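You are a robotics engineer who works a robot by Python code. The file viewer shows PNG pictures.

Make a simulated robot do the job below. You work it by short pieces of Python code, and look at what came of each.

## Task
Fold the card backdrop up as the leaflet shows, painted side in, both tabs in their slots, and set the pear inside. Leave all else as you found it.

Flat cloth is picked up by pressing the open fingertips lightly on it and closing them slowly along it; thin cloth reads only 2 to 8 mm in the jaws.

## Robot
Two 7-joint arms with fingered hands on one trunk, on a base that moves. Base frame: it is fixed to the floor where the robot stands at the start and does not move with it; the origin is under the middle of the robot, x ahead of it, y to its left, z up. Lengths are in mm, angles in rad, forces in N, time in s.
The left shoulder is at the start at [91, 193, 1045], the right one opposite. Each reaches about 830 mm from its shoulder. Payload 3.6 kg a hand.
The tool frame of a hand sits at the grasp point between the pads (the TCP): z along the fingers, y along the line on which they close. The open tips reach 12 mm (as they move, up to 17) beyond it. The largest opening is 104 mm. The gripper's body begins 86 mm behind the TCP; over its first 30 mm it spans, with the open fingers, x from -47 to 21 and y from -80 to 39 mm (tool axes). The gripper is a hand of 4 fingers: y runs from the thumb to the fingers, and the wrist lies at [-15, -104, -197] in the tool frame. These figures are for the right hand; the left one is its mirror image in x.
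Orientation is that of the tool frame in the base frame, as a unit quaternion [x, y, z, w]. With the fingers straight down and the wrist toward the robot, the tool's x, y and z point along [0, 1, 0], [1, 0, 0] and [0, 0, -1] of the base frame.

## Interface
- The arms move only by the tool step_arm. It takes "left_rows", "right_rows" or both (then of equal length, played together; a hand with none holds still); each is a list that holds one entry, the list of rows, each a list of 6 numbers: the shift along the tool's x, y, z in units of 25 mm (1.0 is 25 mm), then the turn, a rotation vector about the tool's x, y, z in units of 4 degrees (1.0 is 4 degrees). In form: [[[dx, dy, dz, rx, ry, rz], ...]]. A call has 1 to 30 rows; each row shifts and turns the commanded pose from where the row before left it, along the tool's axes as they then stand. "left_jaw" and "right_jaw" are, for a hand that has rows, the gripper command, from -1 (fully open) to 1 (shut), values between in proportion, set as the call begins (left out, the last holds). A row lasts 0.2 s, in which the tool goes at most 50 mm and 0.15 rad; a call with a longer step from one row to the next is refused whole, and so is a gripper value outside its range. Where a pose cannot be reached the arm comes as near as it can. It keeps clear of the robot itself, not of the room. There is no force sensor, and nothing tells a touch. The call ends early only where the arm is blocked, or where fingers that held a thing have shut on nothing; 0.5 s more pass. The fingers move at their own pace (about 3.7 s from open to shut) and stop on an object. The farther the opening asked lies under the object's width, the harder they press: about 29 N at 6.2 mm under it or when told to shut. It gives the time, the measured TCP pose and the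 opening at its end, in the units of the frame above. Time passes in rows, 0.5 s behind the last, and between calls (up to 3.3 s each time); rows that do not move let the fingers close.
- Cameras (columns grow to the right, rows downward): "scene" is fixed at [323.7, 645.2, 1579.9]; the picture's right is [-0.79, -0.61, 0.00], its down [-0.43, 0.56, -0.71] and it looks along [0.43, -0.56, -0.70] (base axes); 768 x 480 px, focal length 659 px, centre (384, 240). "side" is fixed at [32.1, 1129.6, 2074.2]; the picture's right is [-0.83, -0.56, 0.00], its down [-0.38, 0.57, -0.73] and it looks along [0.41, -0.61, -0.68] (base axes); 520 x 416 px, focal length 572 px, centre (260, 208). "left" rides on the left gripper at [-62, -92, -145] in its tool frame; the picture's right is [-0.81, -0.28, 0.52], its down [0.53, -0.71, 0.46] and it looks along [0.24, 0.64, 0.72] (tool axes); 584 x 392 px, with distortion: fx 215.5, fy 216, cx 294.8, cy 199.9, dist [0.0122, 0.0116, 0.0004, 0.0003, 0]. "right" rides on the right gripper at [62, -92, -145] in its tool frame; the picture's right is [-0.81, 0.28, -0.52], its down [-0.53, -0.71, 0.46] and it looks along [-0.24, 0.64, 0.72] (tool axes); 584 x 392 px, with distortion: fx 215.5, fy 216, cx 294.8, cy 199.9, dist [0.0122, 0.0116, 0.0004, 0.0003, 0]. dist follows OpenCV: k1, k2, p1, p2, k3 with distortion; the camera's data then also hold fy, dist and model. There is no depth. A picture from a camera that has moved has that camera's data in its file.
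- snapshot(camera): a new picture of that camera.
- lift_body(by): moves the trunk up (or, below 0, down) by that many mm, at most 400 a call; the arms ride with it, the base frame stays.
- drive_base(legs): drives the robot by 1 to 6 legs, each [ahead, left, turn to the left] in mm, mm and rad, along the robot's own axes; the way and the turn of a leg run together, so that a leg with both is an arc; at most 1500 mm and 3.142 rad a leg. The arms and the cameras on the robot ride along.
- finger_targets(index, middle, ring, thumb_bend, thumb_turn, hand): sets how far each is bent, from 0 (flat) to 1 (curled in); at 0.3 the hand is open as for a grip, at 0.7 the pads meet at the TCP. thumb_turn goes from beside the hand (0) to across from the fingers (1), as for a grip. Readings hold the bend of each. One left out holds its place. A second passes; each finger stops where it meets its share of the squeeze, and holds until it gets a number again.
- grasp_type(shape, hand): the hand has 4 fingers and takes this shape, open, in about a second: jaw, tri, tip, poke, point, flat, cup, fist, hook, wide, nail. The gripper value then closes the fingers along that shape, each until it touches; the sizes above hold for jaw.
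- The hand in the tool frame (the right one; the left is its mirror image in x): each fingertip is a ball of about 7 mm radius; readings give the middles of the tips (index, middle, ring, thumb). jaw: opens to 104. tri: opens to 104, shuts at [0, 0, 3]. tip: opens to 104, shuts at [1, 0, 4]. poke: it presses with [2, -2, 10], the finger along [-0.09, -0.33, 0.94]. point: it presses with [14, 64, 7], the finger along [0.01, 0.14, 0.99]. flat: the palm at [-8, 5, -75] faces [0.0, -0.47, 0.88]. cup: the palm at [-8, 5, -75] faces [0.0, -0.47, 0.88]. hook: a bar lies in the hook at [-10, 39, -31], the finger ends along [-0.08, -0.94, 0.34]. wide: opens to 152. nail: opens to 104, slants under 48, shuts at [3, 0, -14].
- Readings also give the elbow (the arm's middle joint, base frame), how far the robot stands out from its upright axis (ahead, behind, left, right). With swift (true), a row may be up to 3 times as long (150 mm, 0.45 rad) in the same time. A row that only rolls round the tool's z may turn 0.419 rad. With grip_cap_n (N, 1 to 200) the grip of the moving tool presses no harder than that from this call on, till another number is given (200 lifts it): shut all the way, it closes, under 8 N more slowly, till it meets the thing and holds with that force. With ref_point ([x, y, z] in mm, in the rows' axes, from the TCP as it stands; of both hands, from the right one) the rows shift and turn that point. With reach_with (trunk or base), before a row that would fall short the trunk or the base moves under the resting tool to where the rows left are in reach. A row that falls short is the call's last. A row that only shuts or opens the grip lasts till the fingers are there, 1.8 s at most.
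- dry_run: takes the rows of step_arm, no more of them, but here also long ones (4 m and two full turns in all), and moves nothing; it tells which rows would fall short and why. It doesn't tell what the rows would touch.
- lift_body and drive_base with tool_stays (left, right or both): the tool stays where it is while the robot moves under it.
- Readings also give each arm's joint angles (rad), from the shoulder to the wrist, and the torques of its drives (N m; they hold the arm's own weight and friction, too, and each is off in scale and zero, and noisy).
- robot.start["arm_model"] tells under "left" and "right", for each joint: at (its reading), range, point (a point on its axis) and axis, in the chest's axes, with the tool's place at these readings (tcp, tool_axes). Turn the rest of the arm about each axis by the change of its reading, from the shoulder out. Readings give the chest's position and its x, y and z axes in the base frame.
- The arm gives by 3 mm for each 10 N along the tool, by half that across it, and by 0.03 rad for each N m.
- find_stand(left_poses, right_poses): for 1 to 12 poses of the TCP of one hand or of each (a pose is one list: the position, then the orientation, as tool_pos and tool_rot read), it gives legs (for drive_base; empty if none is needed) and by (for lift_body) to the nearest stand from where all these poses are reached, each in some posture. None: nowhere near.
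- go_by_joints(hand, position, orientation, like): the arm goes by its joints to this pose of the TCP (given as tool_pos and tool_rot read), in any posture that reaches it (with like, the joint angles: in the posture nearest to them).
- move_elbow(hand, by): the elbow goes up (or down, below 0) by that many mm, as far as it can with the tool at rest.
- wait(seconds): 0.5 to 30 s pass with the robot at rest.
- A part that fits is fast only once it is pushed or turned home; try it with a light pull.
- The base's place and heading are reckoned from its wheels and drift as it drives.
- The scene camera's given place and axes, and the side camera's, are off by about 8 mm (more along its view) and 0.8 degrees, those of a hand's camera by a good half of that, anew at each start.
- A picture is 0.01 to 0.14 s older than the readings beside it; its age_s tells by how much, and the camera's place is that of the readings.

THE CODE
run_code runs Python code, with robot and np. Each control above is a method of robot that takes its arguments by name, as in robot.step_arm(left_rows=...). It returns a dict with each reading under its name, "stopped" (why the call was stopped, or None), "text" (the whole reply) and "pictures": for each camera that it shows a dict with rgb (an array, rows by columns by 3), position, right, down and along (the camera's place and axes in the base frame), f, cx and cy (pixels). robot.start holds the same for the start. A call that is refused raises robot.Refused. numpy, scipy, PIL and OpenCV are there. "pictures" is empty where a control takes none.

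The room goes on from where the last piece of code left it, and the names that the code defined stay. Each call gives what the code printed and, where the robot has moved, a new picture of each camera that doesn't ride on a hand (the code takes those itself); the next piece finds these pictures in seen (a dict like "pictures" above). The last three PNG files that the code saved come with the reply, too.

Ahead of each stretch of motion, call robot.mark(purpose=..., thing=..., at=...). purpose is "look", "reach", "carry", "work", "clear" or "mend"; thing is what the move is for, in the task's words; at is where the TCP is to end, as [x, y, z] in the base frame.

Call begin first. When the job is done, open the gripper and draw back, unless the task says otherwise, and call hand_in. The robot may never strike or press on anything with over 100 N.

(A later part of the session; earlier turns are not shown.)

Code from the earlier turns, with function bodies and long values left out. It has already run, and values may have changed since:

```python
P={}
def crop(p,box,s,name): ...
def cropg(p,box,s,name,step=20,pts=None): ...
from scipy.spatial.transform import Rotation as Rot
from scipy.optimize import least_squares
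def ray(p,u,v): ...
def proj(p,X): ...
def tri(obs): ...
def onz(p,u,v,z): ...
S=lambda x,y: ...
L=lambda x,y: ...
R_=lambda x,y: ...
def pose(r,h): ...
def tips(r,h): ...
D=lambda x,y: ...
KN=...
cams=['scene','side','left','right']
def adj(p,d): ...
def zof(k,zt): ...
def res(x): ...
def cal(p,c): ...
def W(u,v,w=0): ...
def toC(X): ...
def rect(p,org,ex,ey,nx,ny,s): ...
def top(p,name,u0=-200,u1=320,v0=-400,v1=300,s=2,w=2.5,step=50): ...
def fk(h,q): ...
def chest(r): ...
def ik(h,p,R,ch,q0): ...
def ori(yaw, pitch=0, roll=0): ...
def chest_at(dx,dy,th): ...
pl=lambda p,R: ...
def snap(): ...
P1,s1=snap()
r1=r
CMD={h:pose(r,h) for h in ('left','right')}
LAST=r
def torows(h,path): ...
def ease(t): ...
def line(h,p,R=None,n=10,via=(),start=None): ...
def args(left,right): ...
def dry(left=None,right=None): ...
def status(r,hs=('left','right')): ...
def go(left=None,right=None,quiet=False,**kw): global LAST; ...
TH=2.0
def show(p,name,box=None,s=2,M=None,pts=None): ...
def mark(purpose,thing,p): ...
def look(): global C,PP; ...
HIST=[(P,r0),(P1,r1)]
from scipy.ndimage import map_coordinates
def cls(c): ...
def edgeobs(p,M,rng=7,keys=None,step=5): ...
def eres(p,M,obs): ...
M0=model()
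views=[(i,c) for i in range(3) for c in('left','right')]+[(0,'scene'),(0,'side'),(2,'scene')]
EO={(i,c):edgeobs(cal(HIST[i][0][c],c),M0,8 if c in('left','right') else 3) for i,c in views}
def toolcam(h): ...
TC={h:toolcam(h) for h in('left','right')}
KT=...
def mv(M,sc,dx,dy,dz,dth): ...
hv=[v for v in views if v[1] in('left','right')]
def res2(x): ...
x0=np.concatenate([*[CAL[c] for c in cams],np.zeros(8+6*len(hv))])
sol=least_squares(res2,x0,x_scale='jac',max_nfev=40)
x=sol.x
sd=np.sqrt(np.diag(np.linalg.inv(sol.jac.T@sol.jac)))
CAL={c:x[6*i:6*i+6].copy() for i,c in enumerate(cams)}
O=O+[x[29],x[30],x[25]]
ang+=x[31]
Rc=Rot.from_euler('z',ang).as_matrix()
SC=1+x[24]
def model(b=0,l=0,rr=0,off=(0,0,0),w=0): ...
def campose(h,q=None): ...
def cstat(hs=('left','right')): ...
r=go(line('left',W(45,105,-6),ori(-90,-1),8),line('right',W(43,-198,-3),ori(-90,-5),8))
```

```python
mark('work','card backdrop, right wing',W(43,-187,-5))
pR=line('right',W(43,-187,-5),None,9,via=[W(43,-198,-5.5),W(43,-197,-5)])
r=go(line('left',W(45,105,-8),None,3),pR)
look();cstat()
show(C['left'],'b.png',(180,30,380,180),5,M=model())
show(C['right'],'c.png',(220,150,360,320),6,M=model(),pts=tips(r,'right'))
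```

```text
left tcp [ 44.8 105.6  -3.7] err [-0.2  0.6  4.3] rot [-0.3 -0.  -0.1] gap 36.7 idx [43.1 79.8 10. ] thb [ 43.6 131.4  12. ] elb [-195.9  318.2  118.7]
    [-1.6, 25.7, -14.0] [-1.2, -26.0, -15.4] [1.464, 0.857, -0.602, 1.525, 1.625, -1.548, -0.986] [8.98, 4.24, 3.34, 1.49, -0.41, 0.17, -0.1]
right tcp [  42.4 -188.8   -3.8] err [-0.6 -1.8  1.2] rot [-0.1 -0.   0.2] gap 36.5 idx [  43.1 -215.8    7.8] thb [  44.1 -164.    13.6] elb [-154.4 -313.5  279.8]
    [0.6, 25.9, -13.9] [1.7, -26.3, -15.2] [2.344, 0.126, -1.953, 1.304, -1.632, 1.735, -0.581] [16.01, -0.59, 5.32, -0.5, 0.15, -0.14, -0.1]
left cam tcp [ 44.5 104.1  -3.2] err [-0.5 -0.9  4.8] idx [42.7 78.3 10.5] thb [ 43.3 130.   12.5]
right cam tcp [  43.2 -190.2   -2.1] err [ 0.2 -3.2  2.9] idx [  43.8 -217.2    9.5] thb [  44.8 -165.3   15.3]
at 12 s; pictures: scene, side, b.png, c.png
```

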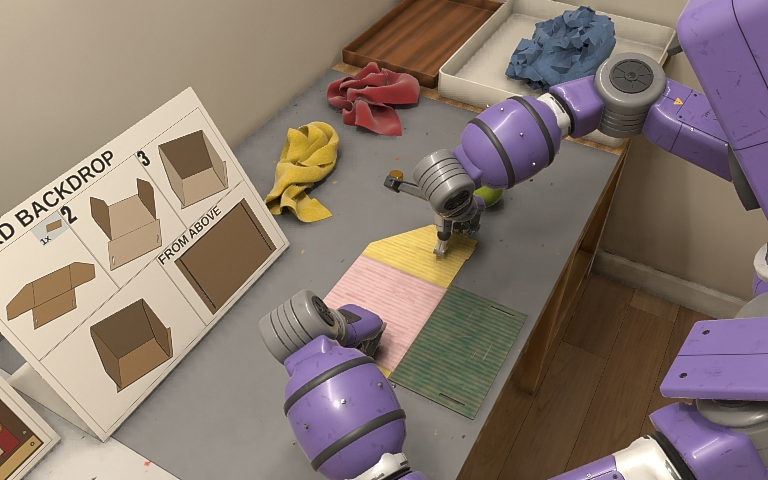

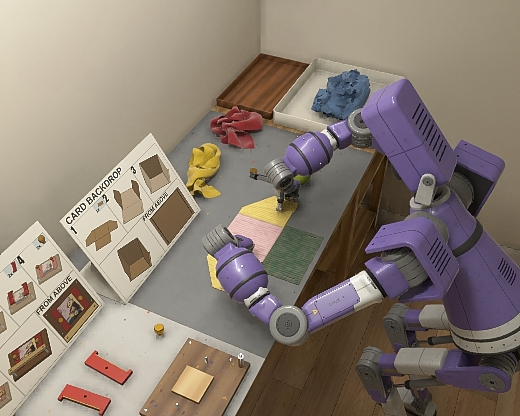

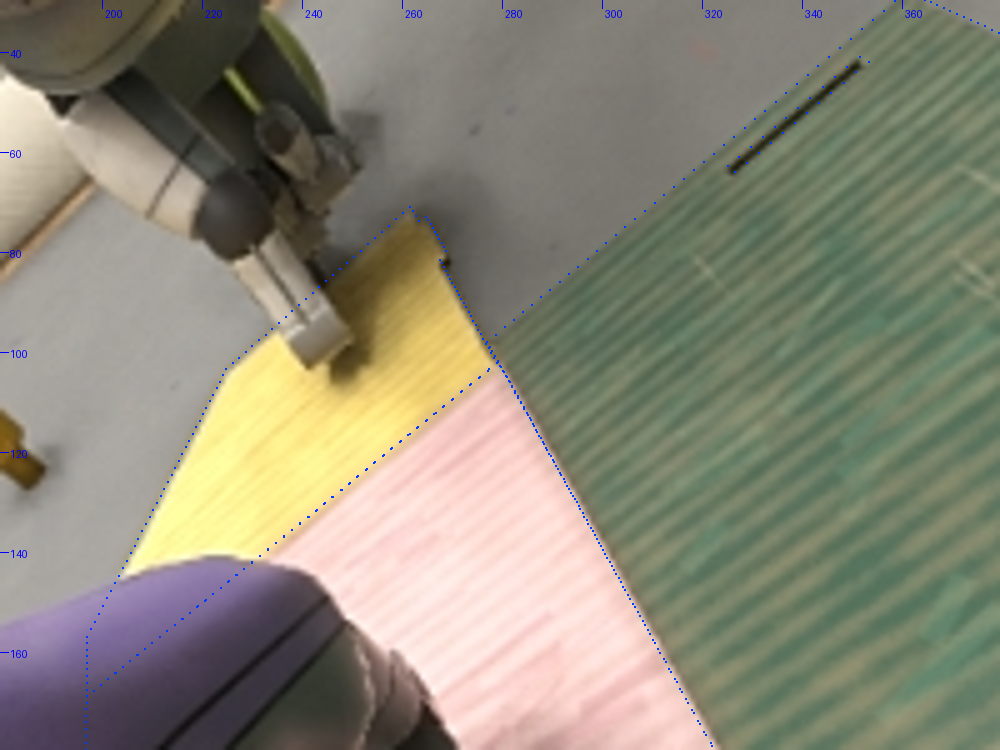

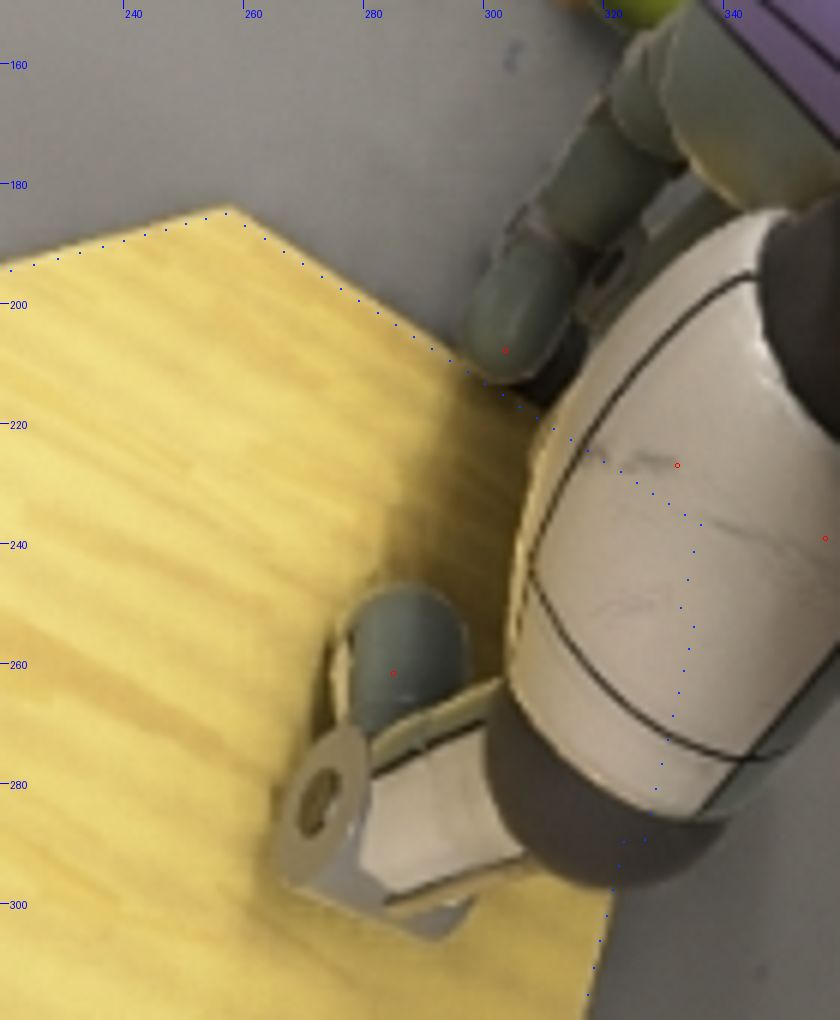

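```python
def force(h,ra,rb):
    c,Rch=chest(rb);t,Rq,pts,axs=fk(h,rb[h+'_joint angles']);t=t+Rq@[0,20,-8]
    J=np.cross(axs,t-pts)/1000;dt=np.array(rb[h+'_joint torques'])-ra[h+'_joint torques']
    return -(Rch@np.linalg.lstsq(J,dt,rcond=None)[0])@Rc
print('F on right',force('right',HIST[3][1],LAST),'left',force('left',HIST[2][1],LAST))
BIAS={'right':np.array([-.9,-1.4,-1.1]),'left':np.array([-.6,.2,-.9])}
NKI=np.array([2,21.9,-7.0])
def wingpose(h,s,th,rad,u,R,nk,dn=0):
    a=np.radians(th)
    return W(*(np.array([u,s*(89.2+rad*np.cos(a)+dn*np.sin(a)),1+rad*np.sin(a)-dn*np.cos(a)])-BIAS[h]))-R@nk,R
mark('work','card backdrop, right wing',wingpose('right',-1,12,121,44,ori(-90,-5),NKI)[0])
r=go(None,[wingpose('right',-1,t,121,44,ori(-90,-5),NKI) for t in [-.3,.6,2,4,6.5,9,11,12]])
look();cstat(['right']);print(force('right',HIST[3][1],LAST))
show(C['left'],'b.png',(180,0,380,150),5,M=model(rr=12))
show(C['right'],'c.png',(220,150,360,320),6,M=model(rr=12),pts=tips(r,'right'))
```

```text
F on right [ 0.2 -1.5  3.1] left [1.2 0.2 8.2]
right tcp [  40.4 -186.8   20.5] err [-2.5 -3.1 -1.7] rot [ 0.  -0.1 -0.5] gap 37.1 idx [  41.5 -214.3   32.5] thb [  42.3 -162.    37.9] elb [-154.4 -314.8  292.1]
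    [1.4, 26.3, -14.4] [1.7, -26.3, -15.2] [2.382, 0.126, -1.927, 1.307, -1.602, 1.775, -0.585] [17.36, -1.54, 7.12, -0.43, 0.18, -0.37, -0.11]
right cam tcp [  43.2 -187.3   22.3] err [ 0.3 -3.6  0.1] idx [  44.4 -214.8   34.4] thb [  45.1 -162.5   39.8]
[-0.2 -4.3 -0. ]
at 14 s; pictures: scene, side, b.png, c.png
```

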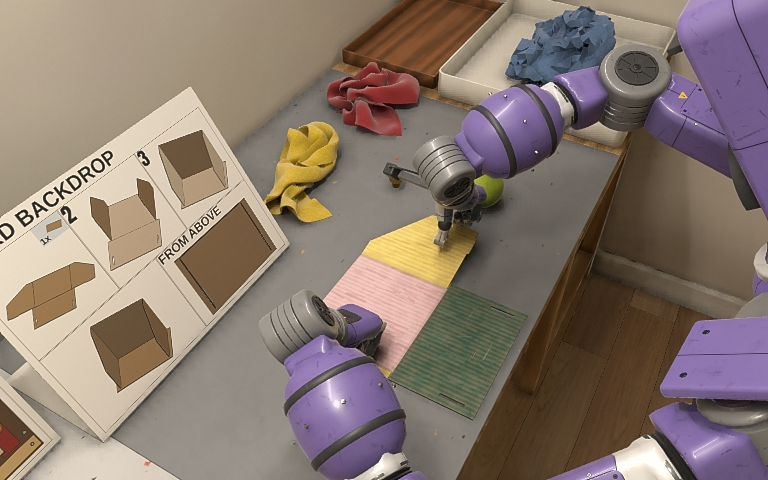

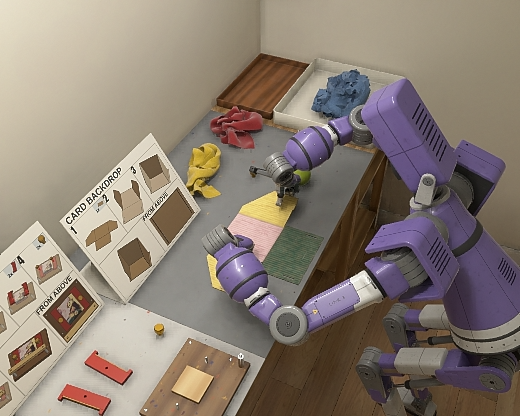

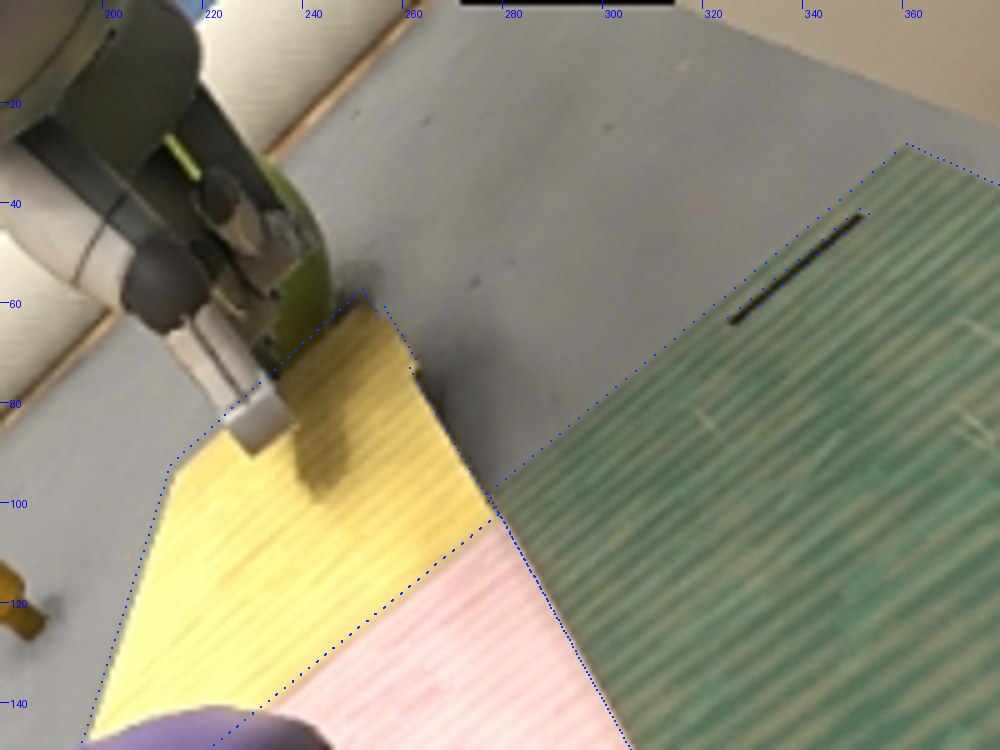

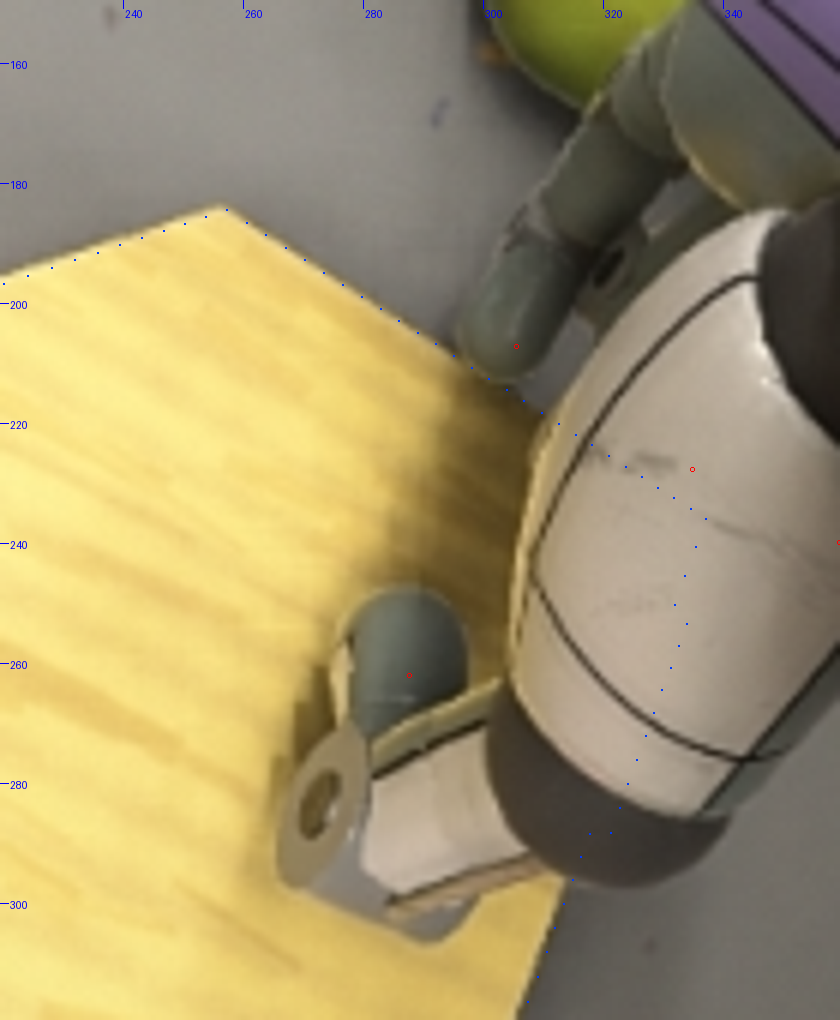

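```python
lean=lambda t:np.interp(t,[0,45,70,90,120],[-5,-5,-10,-18,-32])
radf=lambda t:np.interp(t,[0,20,60],[121,121,120])
ts=12+(105-12)*ease(np.arange(1,25)/24)
pR=[wingpose('right',-1,t,radf(t),44,ori(-90,lean(t)),NKI) for t in ts]
t=dry(None,pR)
if t.startswith('every row'):
    mark('work','card backdrop, right wing',pR[-1][0])
    r=go(None,pR)
    look();cstat(['right'])
    show(C['left'],'b.png',None,2,M=model(rr=105))
    show(C['right'],'c.png',(200,130,400,350),5,M=model(rr=105),pts=tips(r,'right'))
```

```text
every row is in reach
right fingertips at the last pose, as now bent (base frame): [[717.0, 73.0, 921.0], [705.0, 85.0, 964.0], [690.0, 82.0, 972.0], [711.0, 119.0, 944.0]]
right tcp [ 41.4 -35.5 119.8] err [-1.5 -1.5 -1.1] rot [-0.1 -0.1 -0.3] gap 46.1 idx [ 42.2 -65.9 119. ] thb [ 43.1 -18.  144.6] elb [-152.7 -249.2  323. ]
    [1.0, 27.9, -12.1] [1.7, -26.3, -15.2] [2.456, -0.082, -1.653, 1.051, -1.412, 1.789, -0.597] [16.66, 2.22, 5.78, -1.45, -0.14, -0.08, -0.06]
right cam tcp [ 42.  -35.3 119.9] err [-0.9 -1.3 -1. ] idx [ 42.9 -65.7 119.1] thb [ 43.7 -17.8 144.7]
at 20 s; pictures: scene, side, b.png, c.png
```

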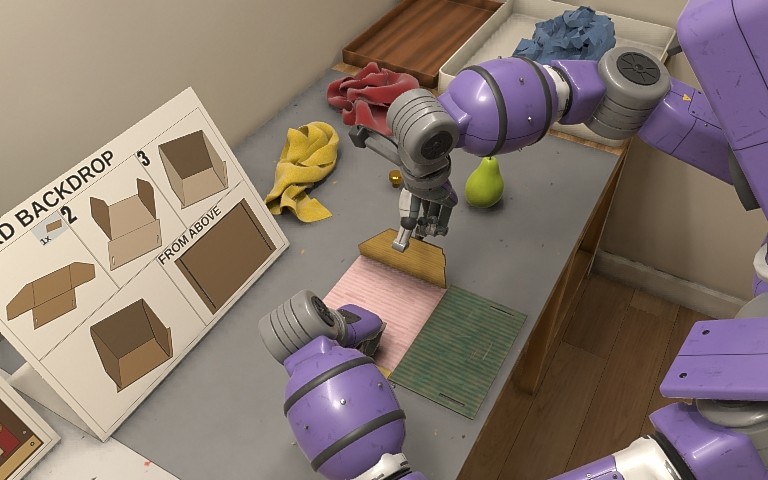

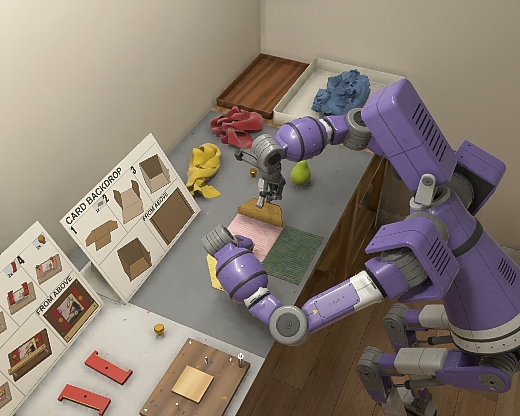

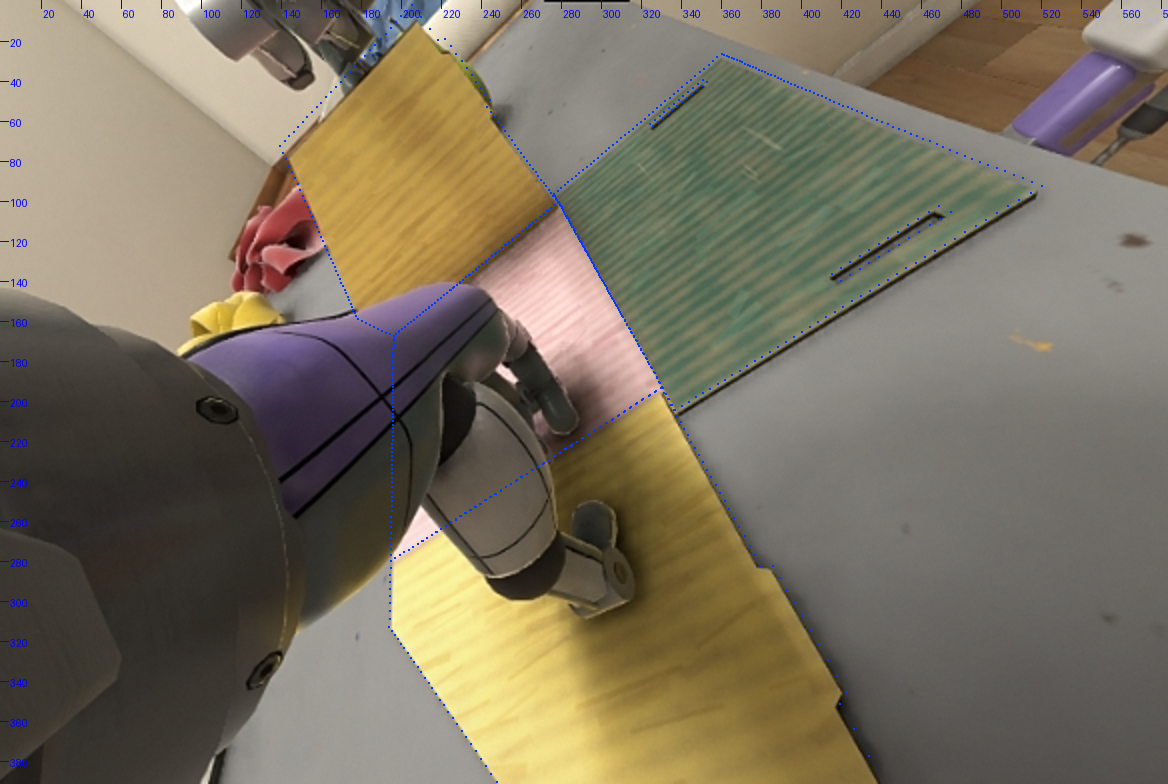

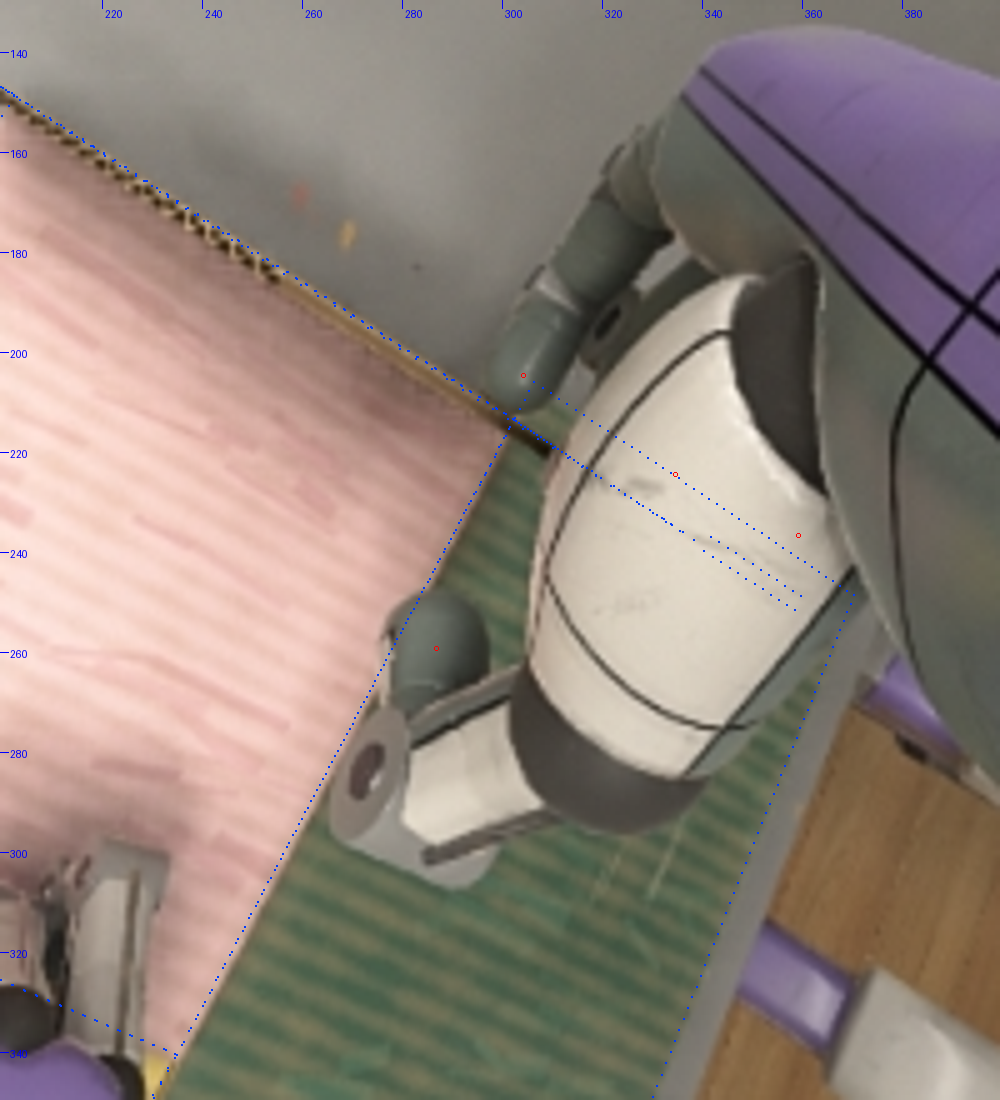

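```python
def fit(st,use=('scene','left','right'),rngs=(6,3),verbose=True):
    # st: back, left wing, right wing, du, dv, yaw
    x=np.concatenate([st,np.zeros(6*len(use))]).astype(float);st=np.array(st,float)
    for rng in rngs:
        M=model(*x[:3],off=x[3:6]);ob={c:edgeobs(adj(C[c],x[6+6*i:12+6*i]),M,rng) for i,c in enumerate(use)}
        def f(x):
            M=model(*x[:3],off=x[3:6]);out=[(x[:6]-st)/20]
            for i,c in enumerate(use):
                d=x[6+6*i:12+6*i];k=1 if c in('left','right') else .3
                e=eres(adj(C[c],d),M,ob[c]);out+=[np.sign(e)*np.sqrt(np.log1p(e*e)),d[:3]/(.8*k),d[3:]/np.radians(.2*k)]
            return np.concatenate(out)
        s=least_squares(f,x,x_scale='jac',max_nfev=25);x=s.x
    global CF;CF=dict(C);CF.update({c:adj(C[c],x[6+6*i:12+6*i]) for i,c in enumerate(use)})
    if verbose: print('fit',x[:6].round(2).tolist(),'sd',np.sqrt(np.diag(np.linalg.inv(s.jac.T@s.jac)))[:6].round(2).tolist(),{c:{k:sum(o[0]==k for o in ob[c]) for k in('floor','back','wingL','wingR')} for c in use},round(s.cost/len(s.fun),3))
    return x[:6]
st=fit([0,0,106,0,0,0],('scene','left'))
e=ease(np.arange(1,11)/10)
pR=[wingpose('right',-1,105-33*a,120-8*a,44,ori(-90,lean(105)),NKI) for a in e]
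mark('work','card backdrop, right wing',pR[-1][0])
r=go(None,pR);look()
for g in (75,85,95,105): fit([0,0,g,0,0,0],('scene','left'))
show(C['left'],'b.png',None,2,M=model(rr=90))
show(C['right'],'c.png',None,2,M=model(rr=90),pts=tips(r,'right'))
```

```text
fit [-0.29, 2.18, 107.51, 0.67, -1.52, 0.05] sd [0.19, 0.64, 0.22, 0.76, 0.67, 0.12] {'scene': {'floor': 114, 'back': 48, 'wingL': 5, 'wingR': 66}, 'left': {'floor': 106, 'back': 39, 'wingL': 43, 'wingR': 63}} 0.191
right tcp [  42.1 -100.7  111. ] err [-0.8 -1.1 -0.6] rot [-0.1 -0.1 -0.3] gap 37.0 idx [  43.2 -130.   113.5] thb [ 43.9 -83.2 135.8] elb [-160.1 -308.5  320.1]
    [1.2, 25.6, -14.6] [1.7, -26.3, -15.2] [2.443, 0.119, -1.663, 1.241, -1.436, 1.768, -0.611] [18.06, 1.28, 6.39, -1.37, -0.09, 0.13, -0.06]
fit [-0.33, 3.09, 75.03, 1.55, -1.98, 0.31] sd [0.19, 0.73, 0.41, 0.75, 0.67, 0.11] {'scene': {'floor': 115, 'back': 86, 'wingL': 5, 'wingR': 81}, 'left': {'floor': 104, 'back': 61, 'wingL': 42, 'wingR': 63}} 0.178
fit [-0.28, 2.96, 74.97, 1.54, -1.84, 0.31] sd [0.19, 0.72, 0.4, 0.75, 0.67, 0.11] {'scene': {'floor': 115, 'back': 86, 'wingL': 5, 'wingR': 82}, 'left': {'floor': 104, 'back': 61, 'wingL': 42, 'wingR': 63}} 0.18
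fit [-0.34, 2.72, 76.9, 1.31, -1.79, 0.27] sd [0.19, 0.66, 0.87, 0.75, 0.67, 0.11] {'scene': {'floor': 114, 'back': 86, 'wingL': 5, 'wingR': 70}, 'left': {'floor': 105, 'back': 61, 'wingL': 44, 'wingR': 48}} 0.167
fit [-0.24, 3.67, 96.05, 1.51, -2.32, 0.18] sd [0.2, 0.69, 0.43, 0.75, 0.68, 0.11] {'scene': {'floor': 114, 'back': 86, 'wingL': 5, 'wingR': 58}, 'left': {'floor': 101, 'back': 61, 'wingL': 44, 'wingR': 49}} 0.214
at 22 s; pictures: scene, side, b.png, c.png
```

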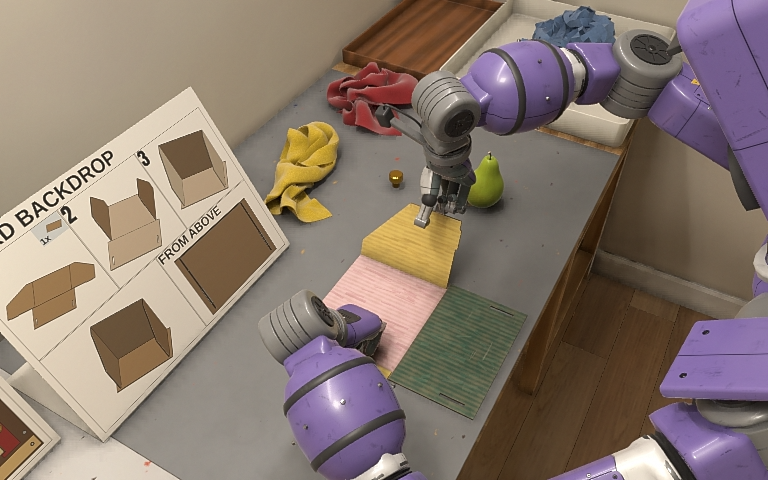

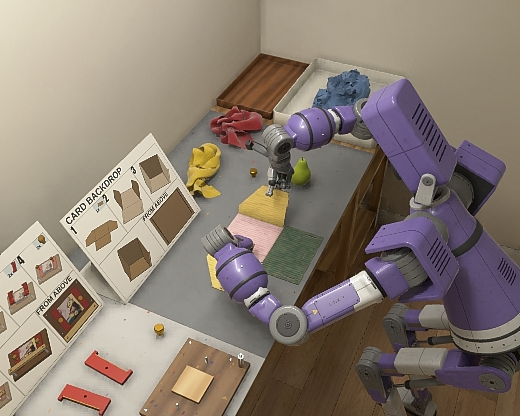

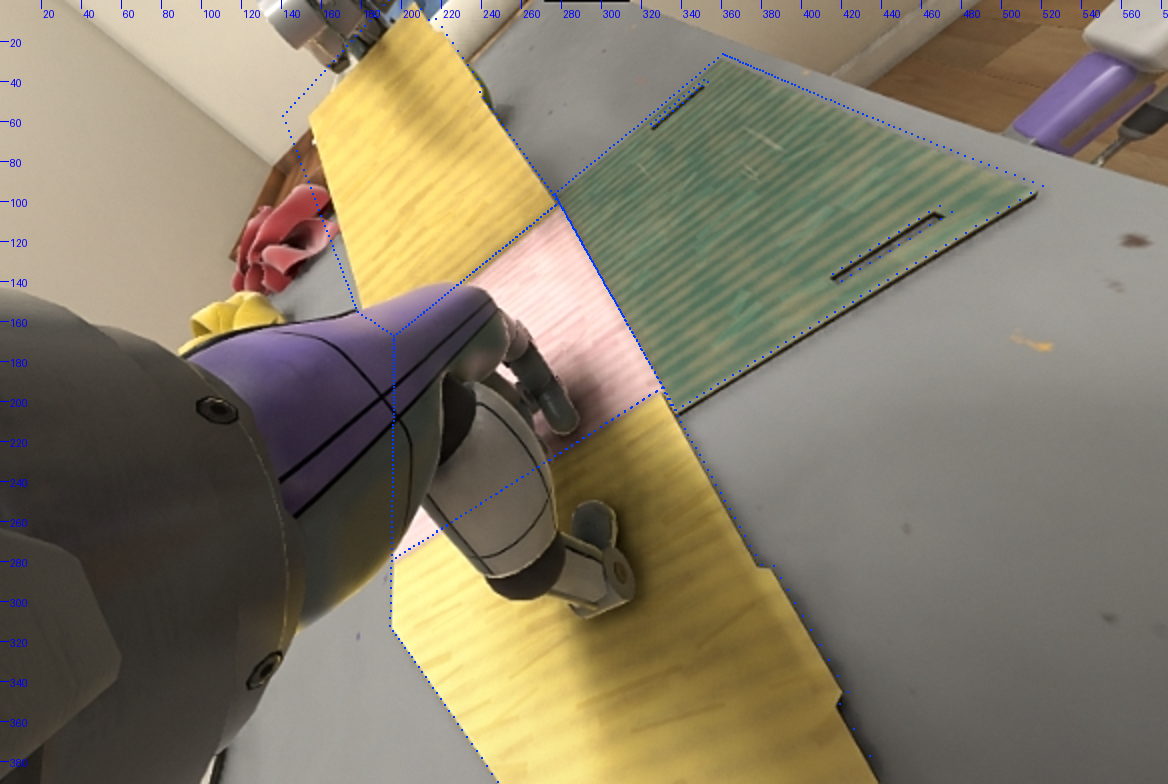

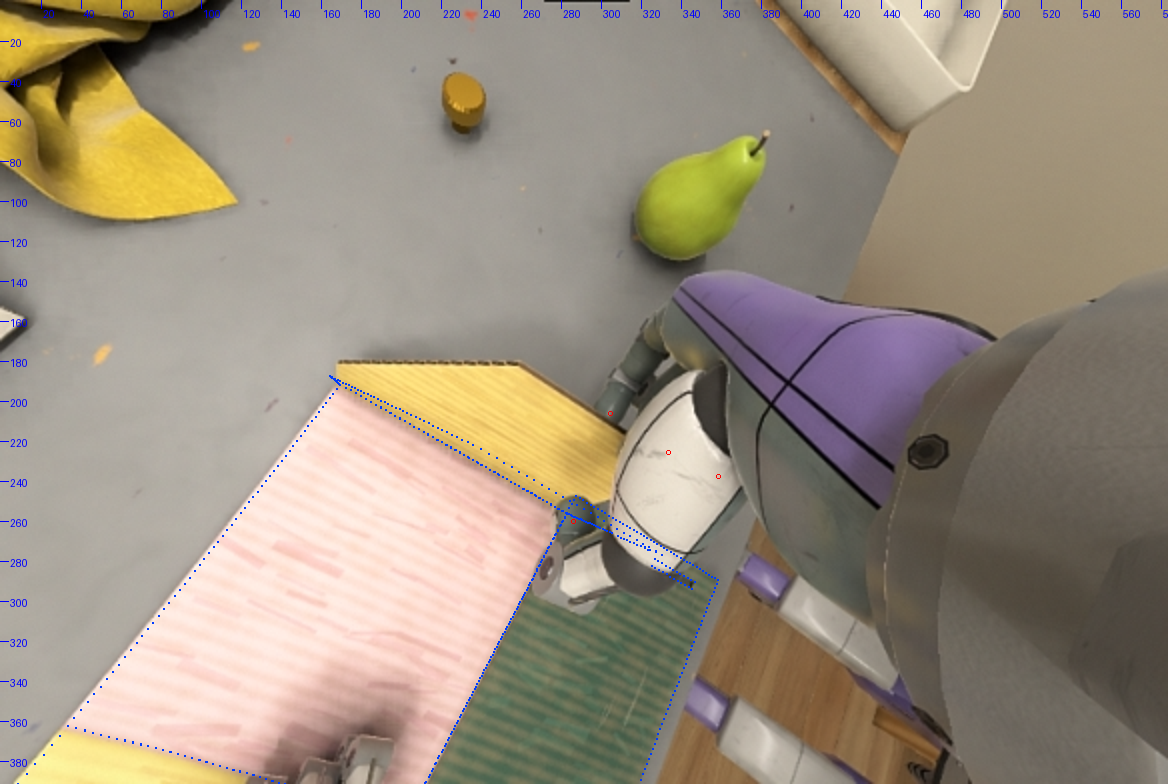

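```python
print('F107',force('right',HIST[3][1],HIST[6][1]),'F75',force('right',HIST[3][1],HIST[7][1]))
e=ease(np.arange(1,9)/8)
pR=[wingpose('right',-1,72-27*a,112,44,ori(-90,-25),NKI) for a in e]
mark('work','card backdrop, right wing',pR[-1][0])
r=go(None,pR);look()
for g in (45,55,65,75): fit([0,0,g,0,0,0])
show(C['left'],'b.png',None,2,M=model(rr=60))
show(C['right'],'c.png',None,2,M=model(rr=60),pts=tips(r,'right'))
```

```text
F107 [-1.9  1.5  1.4] F75 [-0.6  0.6 -1.5]
right tcp [  41.5 -145.6   82.6] err [-1.4 -1.4 -1.6] rot [-0.1 -0.2 -0.2] gap 36.0 idx [  43.9 -174.8   83. ] thb [  43.2 -128.1  107.4] elb [-166.6 -349.   304.7]
    [2.5, 26.3, -12.7] [1.7, -26.3, -15.2] [2.402, 0.248, -1.693, 1.346, -1.484, 1.721, -0.634] [17.14, 0.62, 6.01, -1.42, -0.25, 0.09, -0.08]
fit [0.03, 1.87, 52.69, 0.82, -1.81, 0.36] sd [0.16, 0.65, 0.22, 0.6, 0.59, 0.09] {'scene': {'floor': 115, 'back': 88, 'wingL': 5, 'wingR': 78}, 'left': {'floor': 103, 'back': 60, 'wingL': 43, 'wingR': 63}, 'right': {'floor': 27, 'back': 58, 'wingL': 0, 'wingR': 63}} 0.169
fit [0.03, 1.94, 52.74, 0.8, -1.95, 0.36] sd [0.16, 0.67, 0.22, 0.6, 0.59, 0.09] {'scene': {'floor': 113, 'back': 88, 'wingL': 5, 'wingR': 78}, 'left': {'floor': 103, 'back': 60, 'wingL': 42, 'wingR': 62}, 'right': {'floor': 28, 'back': 59, 'wingL': 0, 'wingR': 62}} 0.168
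fit [-0.09, 2.08, 53.1, 0.81, -1.86, 0.34] sd [0.17, 0.66, 0.31, 0.61, 0.59, 0.09] {'scene': {'floor': 114, 'back': 88, 'wingL': 5, 'wingR': 78}, 'left': {'floor': 104, 'back': 60, 'wingL': 43, 'wingR': 55}, 'right': {'floor': 27, 'back': 58, 'wingL': 0, 'wingR': 54}} 0.171
fit [-0.14, 2.5, 75.67, 1.02, -2.24, 0.19] sd [0.19, 0.71, 0.32, 0.61, 0.59, 0.09] {'scene': {'floor': 114, 'back': 88, 'wingL': 5, 'wingR': 65}, 'left': {'floor': 102, 'back': 60, 'wingL': 43, 'wingR': 36}, 'right': {'floor': 29, 'back': 61, 'wingL': 0, 'wingR': 30}} 0.204
at 24 s; pictures: scene, side, b.png, c.png
```

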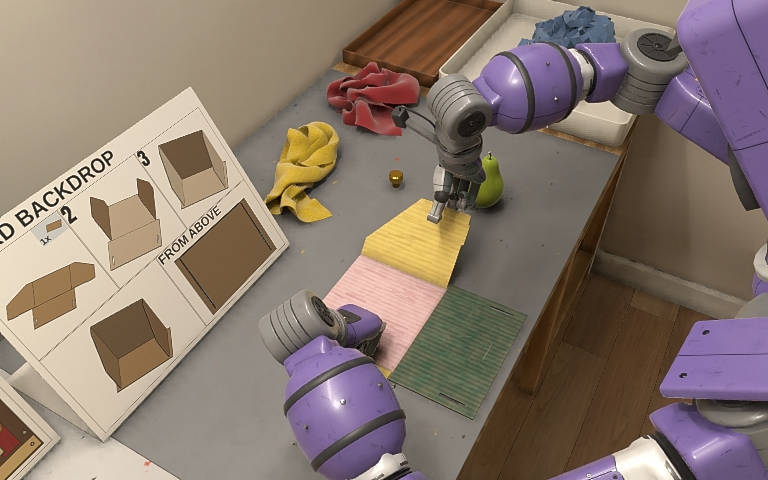

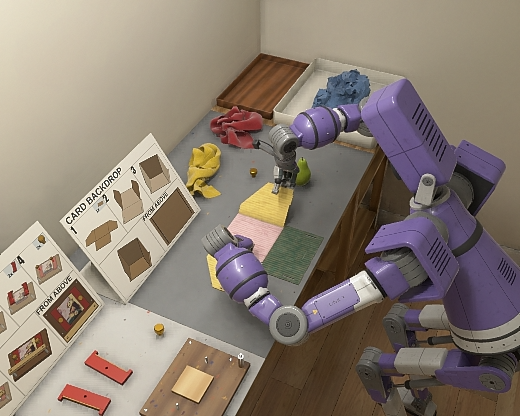

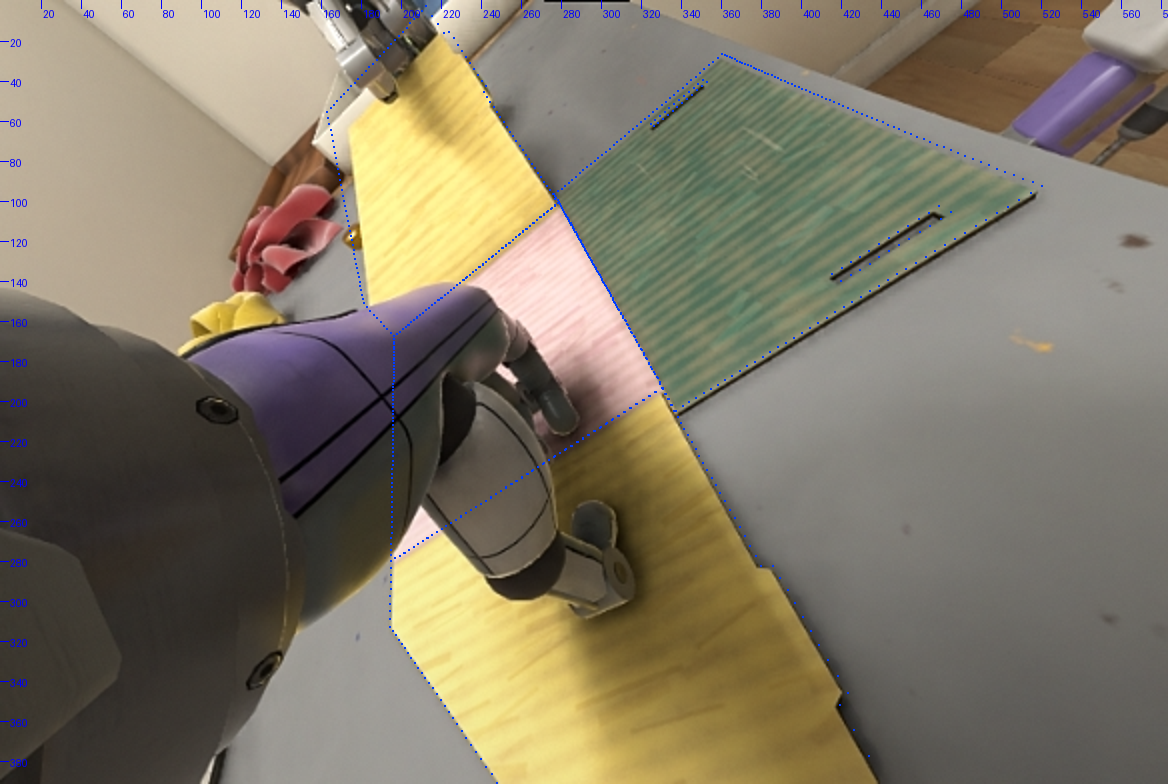

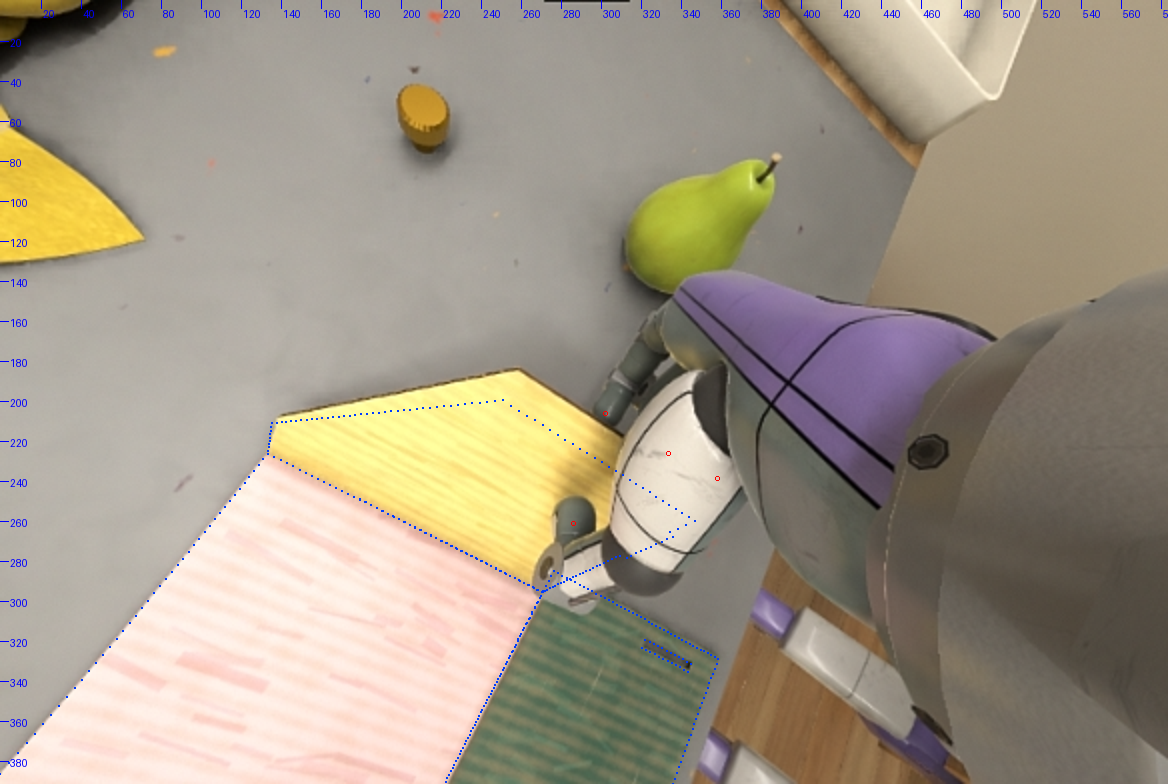

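```python
show(cal(P1['scene'],'scene'),'a.png',(540,60,660,180),9,pts=tips(r1,'right'))
show(C['scene'],'b.png',(400,150,500,250),10,pts=tips(r,'right'))
show(C['left'],'c.png',(140,0,240,80),10,pts=tips(r,'right'))
def onx(p,uv,xx,pR=None):
    o,d=ray(p,*uv)
    if pR: o=(o-pR[0])@pR[1];d=d@pR[1]
    return o+d*(xx-o[0])/d[0]
sc0=cal(P['scene'],'scene');pr0=campose('right',P['right'])
for nm,q,xx in [('idxMCP',(455,385),22),('idxPIP',(300,572),19),('idxDIP',(215,658),15),('idxtip',(170,690),5.5),('midPIP',(240,455),-2),('midDIP',(183,578),-3),('thIP',(852,857),8),('thtip',(857,930),0)]:
    print(nm,onx(sc0,(630+q[0]/8,90+q[1]/8),xx,pr0))
tl_=adj(TC['left'],CAL['left'])
for xx in (-8,-10,-12): print('left thumb IP',onx(tl_,(310,285.8),xx),' open',onx(tl_,(230+524/6,150+860/6),xx))
```

```text
idxMCP [ 22.   31.9 -83.6]
idxPIP [ 19.   44.5 -37.6]
idxDIP [ 15.   53.2 -12.2]
idxtip [ 5.5 60.2  4.4]
midPIP [ -2.   64.1 -41.2]
midDIP [ -3.   66.2 -12.7]
thIP [  8.  -52.  -17.3]
thtip [  0.  -57.4   1.5]
left thumb IP [ -8.  -47.2 -21.8]  open [ -8.  -50.7 -14.3]
left thumb IP [-10.  -48.9 -26.6]  open [-10.  -52.3 -19.4]
left thumb IP [-12.  -50.7 -31.4]  open [-12.  -53.9 -24.5]
at 24 s; pictures: a.png, b.png, c.png
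```

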